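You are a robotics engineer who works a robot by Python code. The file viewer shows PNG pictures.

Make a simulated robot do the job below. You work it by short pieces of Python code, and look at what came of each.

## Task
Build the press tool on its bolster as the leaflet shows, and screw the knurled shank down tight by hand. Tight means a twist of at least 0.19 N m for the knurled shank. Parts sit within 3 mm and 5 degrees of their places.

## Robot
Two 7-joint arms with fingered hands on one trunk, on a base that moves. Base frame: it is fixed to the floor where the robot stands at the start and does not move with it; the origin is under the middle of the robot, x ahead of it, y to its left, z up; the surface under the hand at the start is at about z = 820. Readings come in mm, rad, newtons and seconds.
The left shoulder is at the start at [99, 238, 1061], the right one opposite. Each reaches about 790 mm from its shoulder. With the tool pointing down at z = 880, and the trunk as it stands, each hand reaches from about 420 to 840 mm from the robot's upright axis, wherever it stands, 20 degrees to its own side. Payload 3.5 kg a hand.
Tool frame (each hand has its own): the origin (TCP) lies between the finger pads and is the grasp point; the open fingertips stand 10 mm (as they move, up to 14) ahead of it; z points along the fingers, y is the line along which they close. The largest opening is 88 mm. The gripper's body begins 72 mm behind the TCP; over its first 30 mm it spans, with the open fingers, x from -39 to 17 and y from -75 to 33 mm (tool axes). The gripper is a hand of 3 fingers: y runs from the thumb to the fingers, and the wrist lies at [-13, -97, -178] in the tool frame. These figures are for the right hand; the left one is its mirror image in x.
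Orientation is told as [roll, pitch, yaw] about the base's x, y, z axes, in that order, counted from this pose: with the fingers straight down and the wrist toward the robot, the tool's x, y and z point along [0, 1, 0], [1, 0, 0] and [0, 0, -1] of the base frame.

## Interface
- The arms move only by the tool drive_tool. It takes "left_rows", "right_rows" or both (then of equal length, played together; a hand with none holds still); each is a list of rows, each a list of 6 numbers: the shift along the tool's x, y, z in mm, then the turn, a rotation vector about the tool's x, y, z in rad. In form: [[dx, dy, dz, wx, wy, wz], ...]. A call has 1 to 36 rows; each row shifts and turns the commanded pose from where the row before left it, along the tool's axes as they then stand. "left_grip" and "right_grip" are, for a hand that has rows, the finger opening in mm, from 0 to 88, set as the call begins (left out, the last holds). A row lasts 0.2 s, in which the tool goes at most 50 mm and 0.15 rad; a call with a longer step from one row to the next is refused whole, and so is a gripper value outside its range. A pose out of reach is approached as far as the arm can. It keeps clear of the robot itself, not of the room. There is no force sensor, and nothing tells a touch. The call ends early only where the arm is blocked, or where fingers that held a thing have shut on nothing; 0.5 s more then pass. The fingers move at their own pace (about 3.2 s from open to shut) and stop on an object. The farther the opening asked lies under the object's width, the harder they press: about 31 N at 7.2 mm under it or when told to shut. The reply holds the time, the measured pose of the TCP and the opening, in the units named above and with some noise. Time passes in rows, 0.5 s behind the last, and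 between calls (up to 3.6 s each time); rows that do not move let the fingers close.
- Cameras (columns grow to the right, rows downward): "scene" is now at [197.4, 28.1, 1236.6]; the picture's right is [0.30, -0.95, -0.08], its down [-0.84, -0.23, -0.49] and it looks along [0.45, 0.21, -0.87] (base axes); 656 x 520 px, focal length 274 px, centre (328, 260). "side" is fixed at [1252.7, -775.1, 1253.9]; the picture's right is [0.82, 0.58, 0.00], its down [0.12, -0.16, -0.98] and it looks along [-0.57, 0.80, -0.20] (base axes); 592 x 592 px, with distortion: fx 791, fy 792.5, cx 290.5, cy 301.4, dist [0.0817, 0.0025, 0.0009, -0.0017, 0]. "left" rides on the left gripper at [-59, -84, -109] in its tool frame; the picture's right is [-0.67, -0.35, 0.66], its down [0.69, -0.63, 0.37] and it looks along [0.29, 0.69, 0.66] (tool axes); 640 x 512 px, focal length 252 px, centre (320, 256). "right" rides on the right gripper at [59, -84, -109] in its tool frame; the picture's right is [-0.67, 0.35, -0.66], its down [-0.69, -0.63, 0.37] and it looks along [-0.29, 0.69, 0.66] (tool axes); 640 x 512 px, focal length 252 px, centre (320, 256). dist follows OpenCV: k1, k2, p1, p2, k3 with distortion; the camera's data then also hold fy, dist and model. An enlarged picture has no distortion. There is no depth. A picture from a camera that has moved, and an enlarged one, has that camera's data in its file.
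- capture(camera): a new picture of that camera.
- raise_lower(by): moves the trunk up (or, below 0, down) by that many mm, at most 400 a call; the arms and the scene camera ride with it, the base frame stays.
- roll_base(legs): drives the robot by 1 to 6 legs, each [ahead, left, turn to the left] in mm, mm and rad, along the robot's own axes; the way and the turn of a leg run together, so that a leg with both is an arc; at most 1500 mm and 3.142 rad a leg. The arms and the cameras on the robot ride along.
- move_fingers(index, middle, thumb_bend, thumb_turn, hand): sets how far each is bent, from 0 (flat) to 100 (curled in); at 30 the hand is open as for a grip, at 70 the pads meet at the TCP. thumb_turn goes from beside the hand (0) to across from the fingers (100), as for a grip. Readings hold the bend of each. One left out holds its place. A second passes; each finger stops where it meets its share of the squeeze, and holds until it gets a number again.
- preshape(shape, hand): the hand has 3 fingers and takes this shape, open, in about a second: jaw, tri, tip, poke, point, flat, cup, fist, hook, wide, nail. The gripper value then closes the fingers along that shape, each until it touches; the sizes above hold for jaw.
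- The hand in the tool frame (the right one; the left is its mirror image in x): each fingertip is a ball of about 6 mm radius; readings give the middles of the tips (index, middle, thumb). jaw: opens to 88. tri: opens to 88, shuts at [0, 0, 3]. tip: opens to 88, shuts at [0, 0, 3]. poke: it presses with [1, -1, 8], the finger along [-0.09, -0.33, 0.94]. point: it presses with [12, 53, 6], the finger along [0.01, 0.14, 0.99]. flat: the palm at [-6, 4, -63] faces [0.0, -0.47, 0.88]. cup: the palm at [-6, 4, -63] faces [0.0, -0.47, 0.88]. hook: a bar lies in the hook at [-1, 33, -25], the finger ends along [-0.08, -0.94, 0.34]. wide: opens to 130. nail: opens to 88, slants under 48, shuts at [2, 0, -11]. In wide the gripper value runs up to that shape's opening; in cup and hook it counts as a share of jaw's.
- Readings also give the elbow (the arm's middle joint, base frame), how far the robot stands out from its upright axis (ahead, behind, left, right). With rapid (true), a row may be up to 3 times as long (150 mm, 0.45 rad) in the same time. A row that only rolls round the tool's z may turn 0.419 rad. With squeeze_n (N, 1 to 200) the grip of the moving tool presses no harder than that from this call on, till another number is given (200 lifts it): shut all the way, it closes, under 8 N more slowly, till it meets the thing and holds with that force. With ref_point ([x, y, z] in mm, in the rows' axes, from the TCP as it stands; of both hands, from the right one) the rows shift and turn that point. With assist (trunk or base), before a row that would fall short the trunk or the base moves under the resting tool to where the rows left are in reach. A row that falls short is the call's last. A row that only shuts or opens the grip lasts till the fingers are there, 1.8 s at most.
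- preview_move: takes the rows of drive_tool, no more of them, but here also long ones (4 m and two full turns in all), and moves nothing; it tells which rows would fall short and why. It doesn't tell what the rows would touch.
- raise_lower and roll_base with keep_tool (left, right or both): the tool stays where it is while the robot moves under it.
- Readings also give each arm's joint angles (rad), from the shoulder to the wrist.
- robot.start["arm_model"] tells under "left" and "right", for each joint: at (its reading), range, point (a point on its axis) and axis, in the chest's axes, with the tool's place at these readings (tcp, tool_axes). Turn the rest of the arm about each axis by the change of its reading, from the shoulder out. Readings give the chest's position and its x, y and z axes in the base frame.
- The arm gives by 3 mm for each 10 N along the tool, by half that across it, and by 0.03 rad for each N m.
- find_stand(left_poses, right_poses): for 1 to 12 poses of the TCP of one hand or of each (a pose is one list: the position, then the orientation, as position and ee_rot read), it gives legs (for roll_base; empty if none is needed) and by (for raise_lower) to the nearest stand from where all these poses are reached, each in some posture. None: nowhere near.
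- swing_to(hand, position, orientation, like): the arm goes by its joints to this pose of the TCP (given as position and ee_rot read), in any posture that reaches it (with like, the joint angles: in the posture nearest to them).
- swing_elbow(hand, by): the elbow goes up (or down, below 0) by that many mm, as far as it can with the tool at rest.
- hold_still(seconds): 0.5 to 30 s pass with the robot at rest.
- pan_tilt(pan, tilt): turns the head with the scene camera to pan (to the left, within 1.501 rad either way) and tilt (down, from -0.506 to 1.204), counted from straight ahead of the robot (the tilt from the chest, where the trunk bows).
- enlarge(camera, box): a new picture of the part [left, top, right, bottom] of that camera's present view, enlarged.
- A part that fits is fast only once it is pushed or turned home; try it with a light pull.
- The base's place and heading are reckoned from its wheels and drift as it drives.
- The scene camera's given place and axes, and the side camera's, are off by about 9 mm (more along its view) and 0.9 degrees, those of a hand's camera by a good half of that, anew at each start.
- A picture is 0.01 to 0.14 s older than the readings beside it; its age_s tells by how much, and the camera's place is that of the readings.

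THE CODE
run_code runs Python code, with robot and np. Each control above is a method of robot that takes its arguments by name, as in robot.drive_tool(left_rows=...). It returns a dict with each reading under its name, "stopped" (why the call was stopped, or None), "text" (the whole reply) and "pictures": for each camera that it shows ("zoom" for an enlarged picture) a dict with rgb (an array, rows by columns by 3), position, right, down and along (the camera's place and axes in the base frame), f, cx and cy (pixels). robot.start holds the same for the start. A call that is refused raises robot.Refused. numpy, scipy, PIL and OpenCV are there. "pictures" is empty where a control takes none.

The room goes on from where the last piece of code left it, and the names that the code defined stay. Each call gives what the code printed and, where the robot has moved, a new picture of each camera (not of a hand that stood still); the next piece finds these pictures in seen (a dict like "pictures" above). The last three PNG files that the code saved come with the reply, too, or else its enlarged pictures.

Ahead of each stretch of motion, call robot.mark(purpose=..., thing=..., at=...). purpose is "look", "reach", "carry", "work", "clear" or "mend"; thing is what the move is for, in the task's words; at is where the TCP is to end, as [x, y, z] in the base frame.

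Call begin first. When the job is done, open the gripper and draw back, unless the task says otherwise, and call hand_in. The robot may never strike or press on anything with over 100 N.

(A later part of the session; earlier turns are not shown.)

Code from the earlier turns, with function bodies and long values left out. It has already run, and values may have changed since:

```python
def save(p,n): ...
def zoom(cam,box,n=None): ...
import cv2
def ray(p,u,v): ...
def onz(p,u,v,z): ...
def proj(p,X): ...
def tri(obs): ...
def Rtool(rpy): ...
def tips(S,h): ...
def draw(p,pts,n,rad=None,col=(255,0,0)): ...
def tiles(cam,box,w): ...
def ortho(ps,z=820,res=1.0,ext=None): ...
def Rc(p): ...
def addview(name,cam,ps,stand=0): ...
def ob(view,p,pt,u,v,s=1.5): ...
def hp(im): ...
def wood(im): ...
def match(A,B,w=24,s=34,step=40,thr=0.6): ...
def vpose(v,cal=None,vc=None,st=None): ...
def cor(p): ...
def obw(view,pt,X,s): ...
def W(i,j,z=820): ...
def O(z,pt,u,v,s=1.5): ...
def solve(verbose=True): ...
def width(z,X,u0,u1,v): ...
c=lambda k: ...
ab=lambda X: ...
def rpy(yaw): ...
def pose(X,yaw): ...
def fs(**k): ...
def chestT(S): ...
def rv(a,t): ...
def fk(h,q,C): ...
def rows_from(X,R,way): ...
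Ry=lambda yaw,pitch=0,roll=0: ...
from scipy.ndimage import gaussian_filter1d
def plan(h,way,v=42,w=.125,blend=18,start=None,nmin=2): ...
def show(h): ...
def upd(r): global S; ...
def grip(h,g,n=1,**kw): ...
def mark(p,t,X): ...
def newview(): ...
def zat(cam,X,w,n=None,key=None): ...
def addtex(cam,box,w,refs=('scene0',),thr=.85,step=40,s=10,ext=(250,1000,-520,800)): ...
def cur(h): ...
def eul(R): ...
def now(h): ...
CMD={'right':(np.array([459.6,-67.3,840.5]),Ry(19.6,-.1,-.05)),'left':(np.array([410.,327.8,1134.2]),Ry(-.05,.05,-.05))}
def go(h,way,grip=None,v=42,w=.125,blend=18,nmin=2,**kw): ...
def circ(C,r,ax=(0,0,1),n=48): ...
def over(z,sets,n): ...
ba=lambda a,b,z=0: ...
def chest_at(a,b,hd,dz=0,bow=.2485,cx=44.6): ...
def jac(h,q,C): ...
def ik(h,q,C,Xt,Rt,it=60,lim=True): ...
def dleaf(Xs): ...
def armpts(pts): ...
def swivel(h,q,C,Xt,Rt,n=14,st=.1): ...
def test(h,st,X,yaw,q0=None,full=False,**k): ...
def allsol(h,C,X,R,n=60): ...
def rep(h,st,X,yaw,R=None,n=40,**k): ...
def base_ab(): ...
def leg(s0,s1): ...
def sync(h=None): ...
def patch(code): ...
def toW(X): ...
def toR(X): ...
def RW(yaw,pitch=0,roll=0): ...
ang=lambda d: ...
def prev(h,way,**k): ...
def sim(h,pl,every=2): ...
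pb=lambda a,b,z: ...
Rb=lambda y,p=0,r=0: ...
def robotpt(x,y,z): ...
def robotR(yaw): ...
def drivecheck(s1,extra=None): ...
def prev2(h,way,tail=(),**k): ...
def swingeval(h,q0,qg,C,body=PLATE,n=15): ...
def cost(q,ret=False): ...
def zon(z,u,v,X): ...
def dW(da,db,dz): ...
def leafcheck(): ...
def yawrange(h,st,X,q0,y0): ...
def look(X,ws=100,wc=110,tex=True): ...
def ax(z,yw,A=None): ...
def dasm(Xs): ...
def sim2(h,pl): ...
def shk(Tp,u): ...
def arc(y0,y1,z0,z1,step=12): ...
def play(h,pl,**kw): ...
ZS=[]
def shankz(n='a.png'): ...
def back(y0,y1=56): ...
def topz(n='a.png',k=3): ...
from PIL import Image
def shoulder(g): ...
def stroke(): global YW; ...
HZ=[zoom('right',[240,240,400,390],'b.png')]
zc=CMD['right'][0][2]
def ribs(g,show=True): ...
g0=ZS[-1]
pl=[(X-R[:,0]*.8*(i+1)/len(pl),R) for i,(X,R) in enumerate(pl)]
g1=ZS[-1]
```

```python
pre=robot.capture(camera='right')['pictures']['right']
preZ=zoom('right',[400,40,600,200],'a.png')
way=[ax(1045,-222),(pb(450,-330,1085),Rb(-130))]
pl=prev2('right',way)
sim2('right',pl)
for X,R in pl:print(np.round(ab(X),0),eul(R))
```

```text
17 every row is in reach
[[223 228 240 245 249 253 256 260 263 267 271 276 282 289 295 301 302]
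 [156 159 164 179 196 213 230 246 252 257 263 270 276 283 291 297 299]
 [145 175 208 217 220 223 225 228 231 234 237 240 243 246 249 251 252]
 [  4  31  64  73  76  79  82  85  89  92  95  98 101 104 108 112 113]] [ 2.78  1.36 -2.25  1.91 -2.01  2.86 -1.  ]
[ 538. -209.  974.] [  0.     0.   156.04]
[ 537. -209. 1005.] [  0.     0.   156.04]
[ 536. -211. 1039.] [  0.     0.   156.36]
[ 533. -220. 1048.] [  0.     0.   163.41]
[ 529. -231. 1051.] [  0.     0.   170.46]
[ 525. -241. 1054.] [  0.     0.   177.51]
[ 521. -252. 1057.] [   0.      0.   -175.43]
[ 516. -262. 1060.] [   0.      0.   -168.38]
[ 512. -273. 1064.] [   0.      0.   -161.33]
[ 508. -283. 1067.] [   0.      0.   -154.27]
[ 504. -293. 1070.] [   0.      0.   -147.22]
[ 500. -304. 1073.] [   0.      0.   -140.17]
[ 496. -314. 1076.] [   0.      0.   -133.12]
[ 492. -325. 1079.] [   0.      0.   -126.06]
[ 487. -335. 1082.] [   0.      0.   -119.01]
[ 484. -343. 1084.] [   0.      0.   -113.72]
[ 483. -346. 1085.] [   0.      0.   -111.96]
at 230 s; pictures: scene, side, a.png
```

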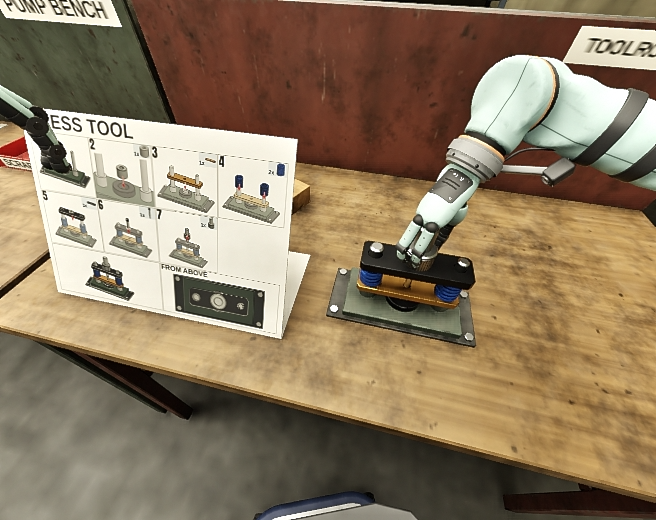

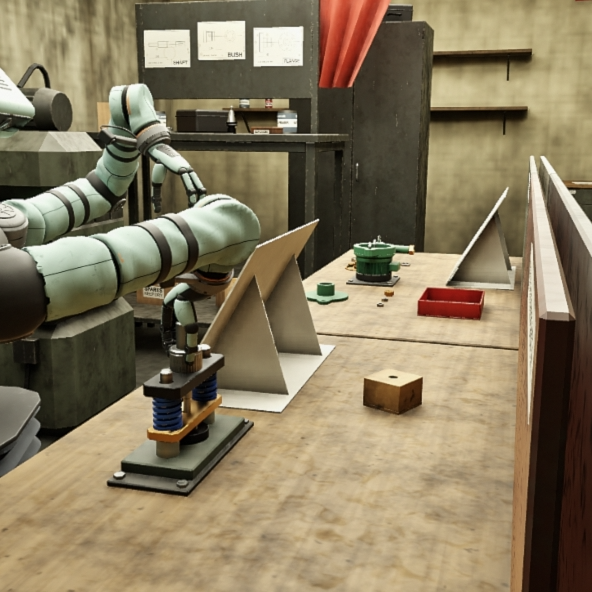

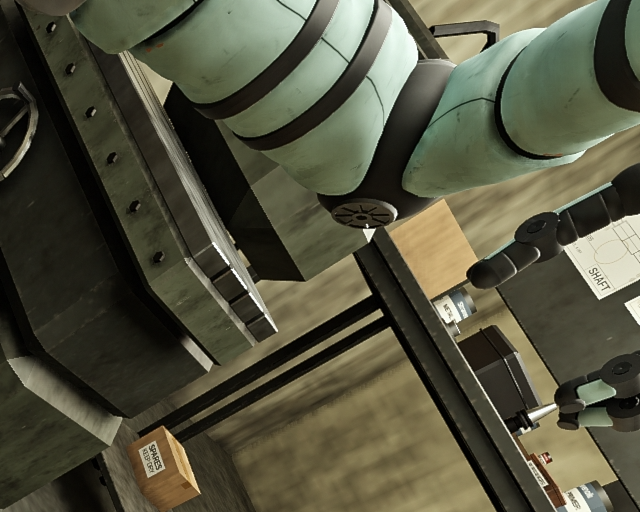

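```python
mark('clear','knurled shank',way[-1][0])
grip('right',60)
postZ=zoom('right',[400,40,600,200],'b.png')
a=preZ['rgb'].mean(-1).astype(np.float32);b=postZ['rgb'].mean(-1).astype(np.float32)
def ray(p,u,v):
    d=np.array(p['along'])+np.array(p['right'])*(u-p['cx'])/p['f']+np.array(p['down'])*(v-p['cy'])/p['f'];return d/np.linalg.norm(d)
for (u,v) in [(160,462),(598,278),(452,308),(375,310),(490,370)]:
    W=min(42,511-v,639-u);r=cv2.matchTemplate(b[v-W:v+W,u-W:u+W],a[v-18:v+18,u-18:u+18],cv2.TM_CCOEFF_NORMED);_,m,_,l=cv2.minMaxLoc(r);s=np.array(l)-(W-18)
    d0,d1=ray(preZ,u,v),ray(preZ,u+s[0],v+s[1])
    dy=-(np.arctan2(d1[1],d1[0])-np.arctan2(d0[1],d0[0]))
    print(s,round(m,2),'hand yaw change rad %.4f -> %.2f Nm'%(dy,-dy/.03))
topz('a.png',1);ribs(ZS[-1])
HZ.append(zoom('right',[240,240,400,390],'c.png'))
```

```text
stopped None t 231.8 right [576.5, -17.0, 963.8] [  0.23  -0.06 155.44] gap 58.9 
 tips [[4.6, 35.8, 3.5], [-9.3, 35.7, 4.2], [0.2, -37.1, 2.1]] bend [43.0, 43.0, 44.0, 99.0] 
 q [1.534, 1.312, -1.019, 1.778, -1.386, 1.754, 1.405] elbow [623.8, -329.4, 1105.4] chest [133.7, -128.8, 1066.3] base [98.2, -161.6, 0.68]
[-11 -19] 0.94 hand yaw change rad -0.0239 -> 0.80 Nm
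[-14 -23] 0.9 hand yaw change rad -0.0218 -> 0.73 Nm
[-13 -22] 0.97 hand yaw change rad -0.0224 -> 0.75 Nm
[-12 -22] 0.98 hand yaw change rad -0.0229 -> 0.76 Nm
[-13 -22] 0.96 hand yaw change rad -0.0223 -> 0.74 Nm
top [162.79]
r 386.9 clockwise phase 2.01 plate far edge 519.7 near edge 30.7
at 232 s; pictures: scene, right, side, b.png, a.png, c.png
```

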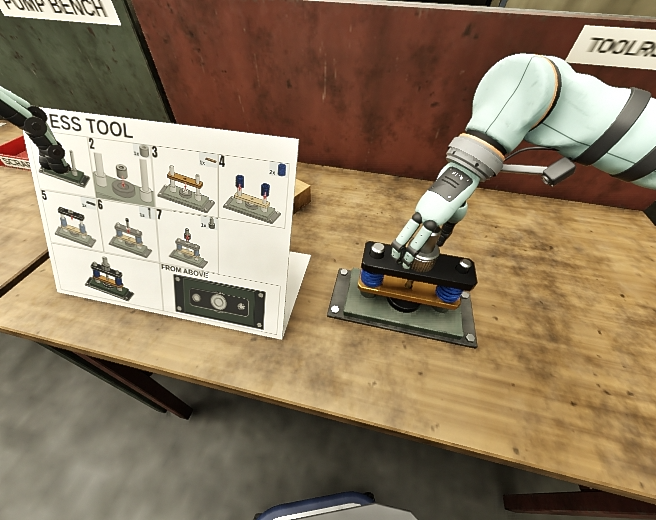

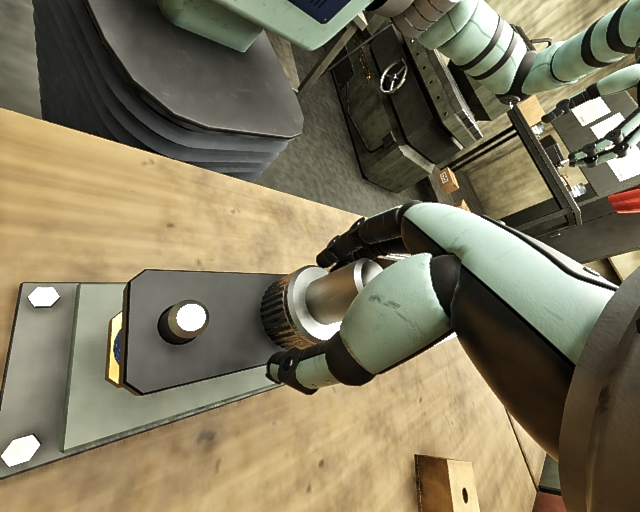

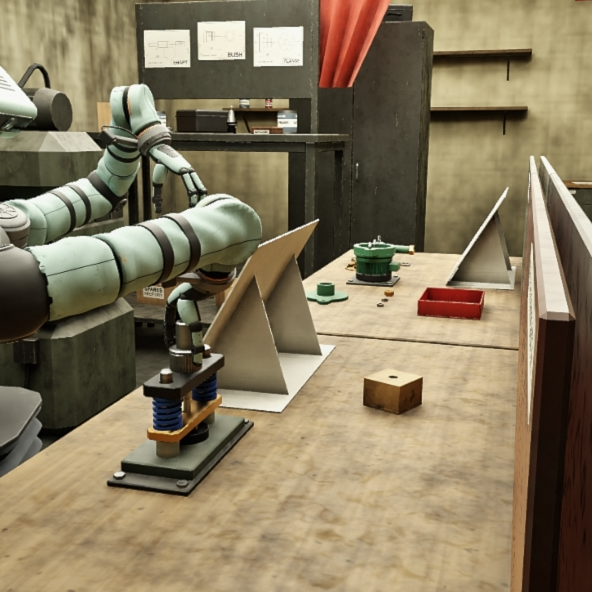

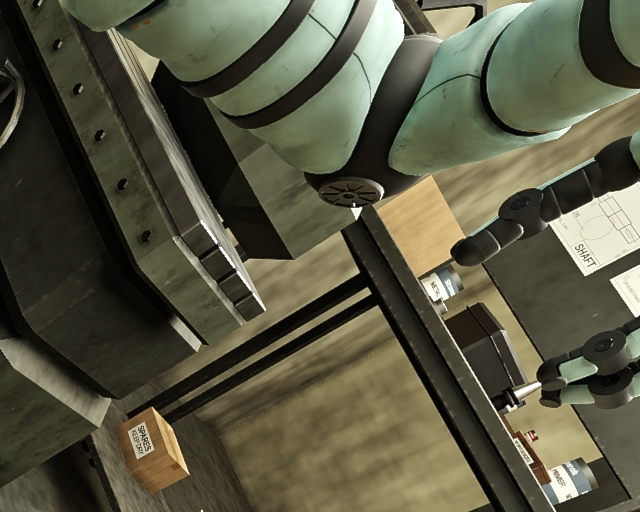

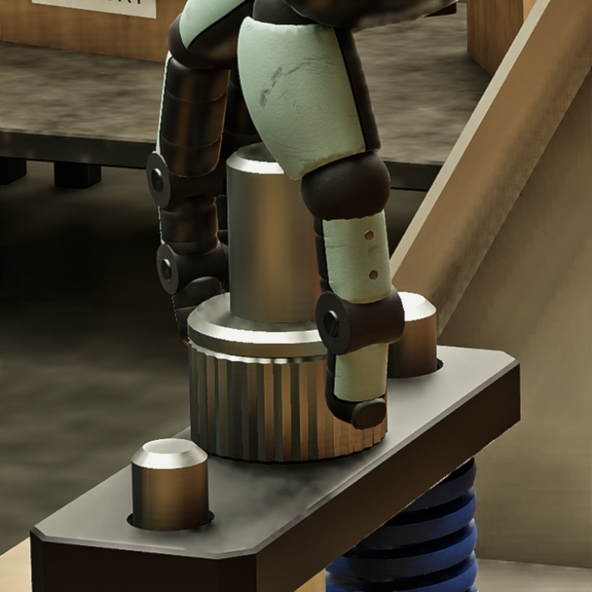

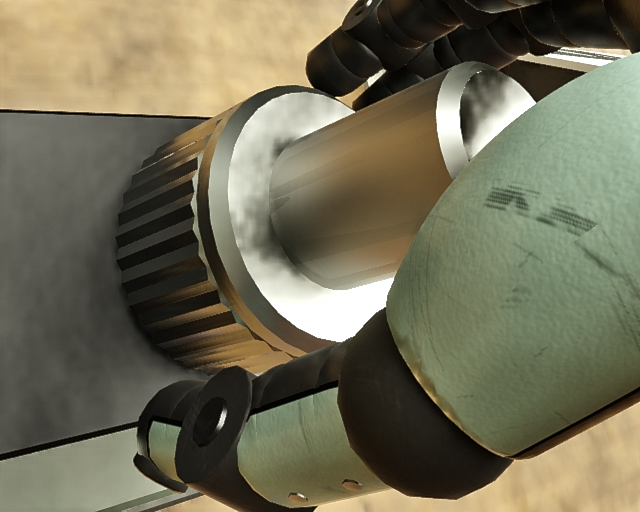

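```python
go('right',way)
zoom('side',[95,300,275,505],'a.png')
zoom('scene',[315,205,490,360],'b.png')
zoom('scene',[30,110,305,340],'c.png')
```

```text
17 rows; cmd [ 571.04 -164.54 1085.  ] [   0.      0.   -111.96]
stopped None t 235.7 right [570.1, -164.1, 1084.8] [  -0.23   -0.11 -112.3 ] gap 58.7 
 tips [[4.6, 35.8, 3.5], [-9.3, 35.7, 4.2], [0.2, -37.1, 2.1]] bend [43.0, 42.0, 44.0, 99.0] 
 q [2.806, 1.379, -2.264, 1.922, -2.004, 2.861, -0.991] elbow [537.5, -353.0, 1284.8] chest [133.5, -128.8, 1066.1] base [98.2, -161.6, 0.68]
at 236 s; pictures: scene, right, side, a.png, b.png, c.png
```

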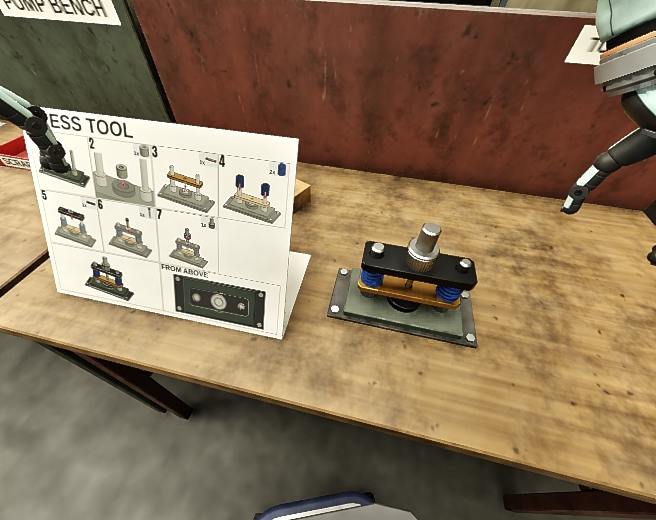

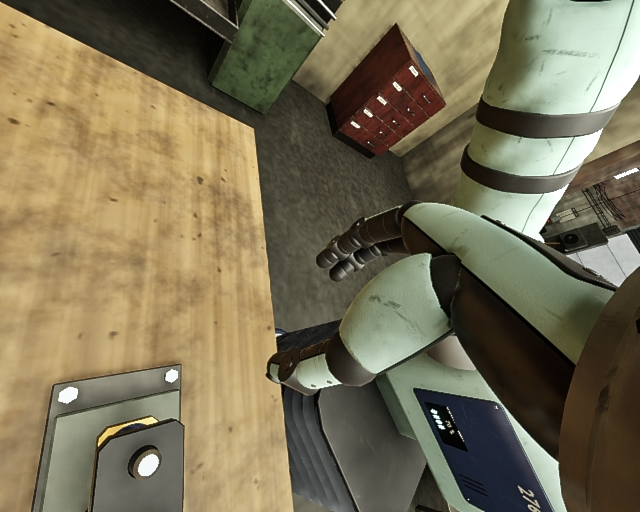

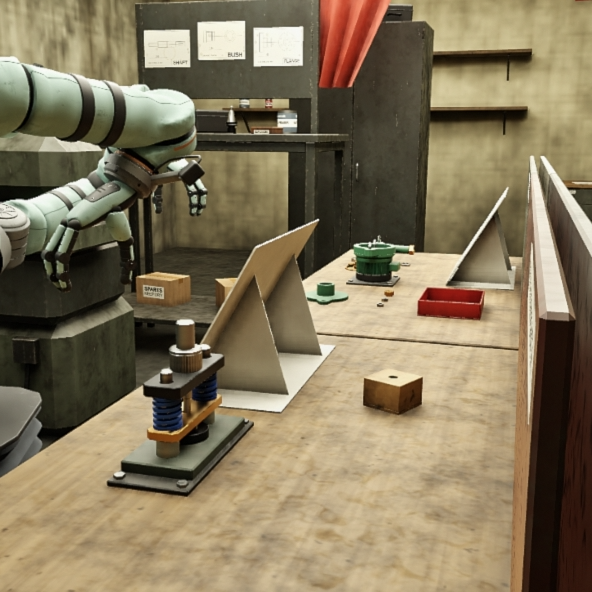

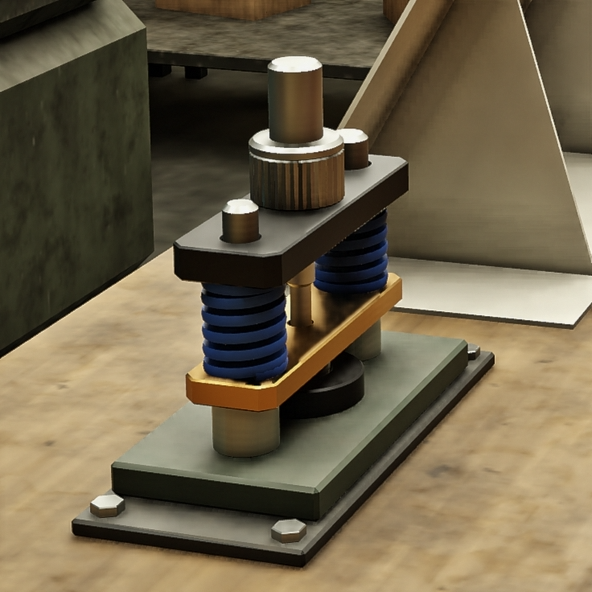

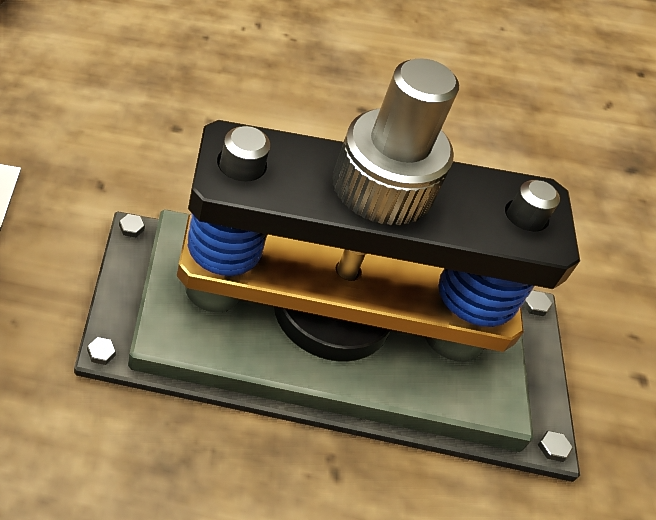

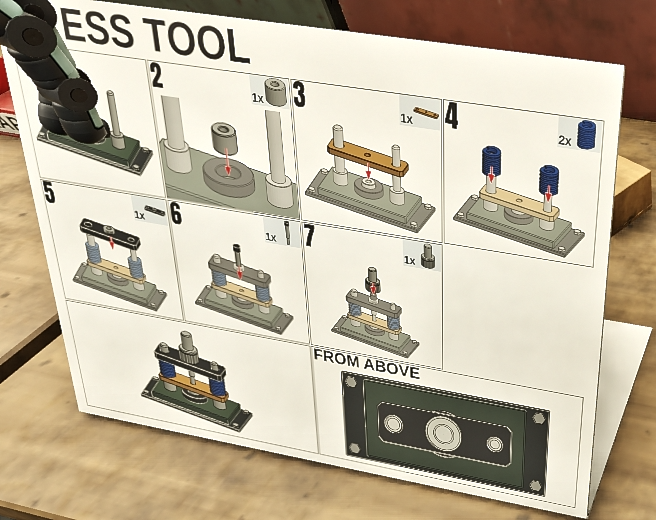

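```python
leafcheck()
topz('a.png',1);ribs(ZS[-1])
zoom('side',[140,385,238,475],'b.png')
zoom('scene',[70,245,150,310],'c.png')
```

```text
leaflet shift px [0 0] 1.0
leaflet shift px [0 0] 1.0
leaflet shift px [0 0] 1.0
top [140.81]
r 386.9 clockwise phase 1.75 plate far edge 519.7 near edge 30.7
at 236 s; pictures: a.png, b.png, c.png
```

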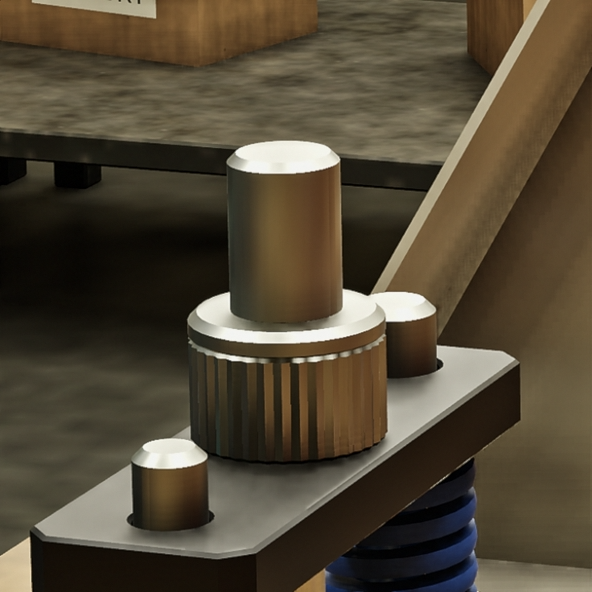

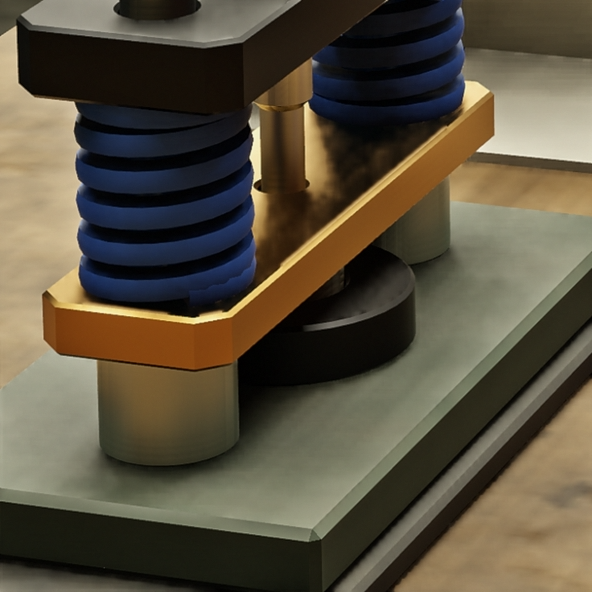

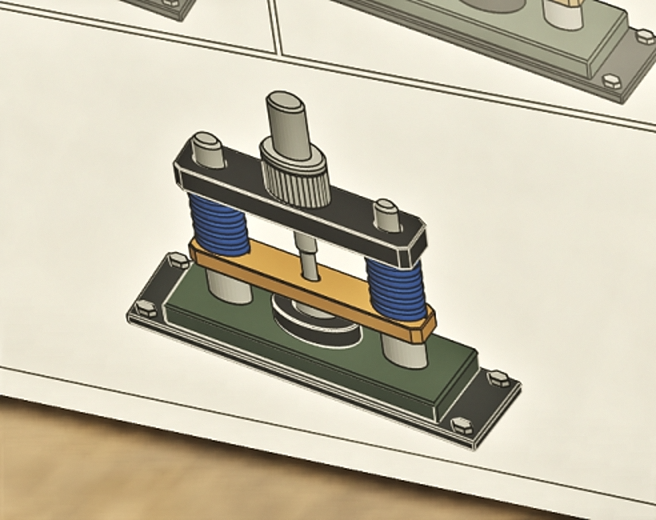

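Request:
hand_in()

```text
Handed in.
```

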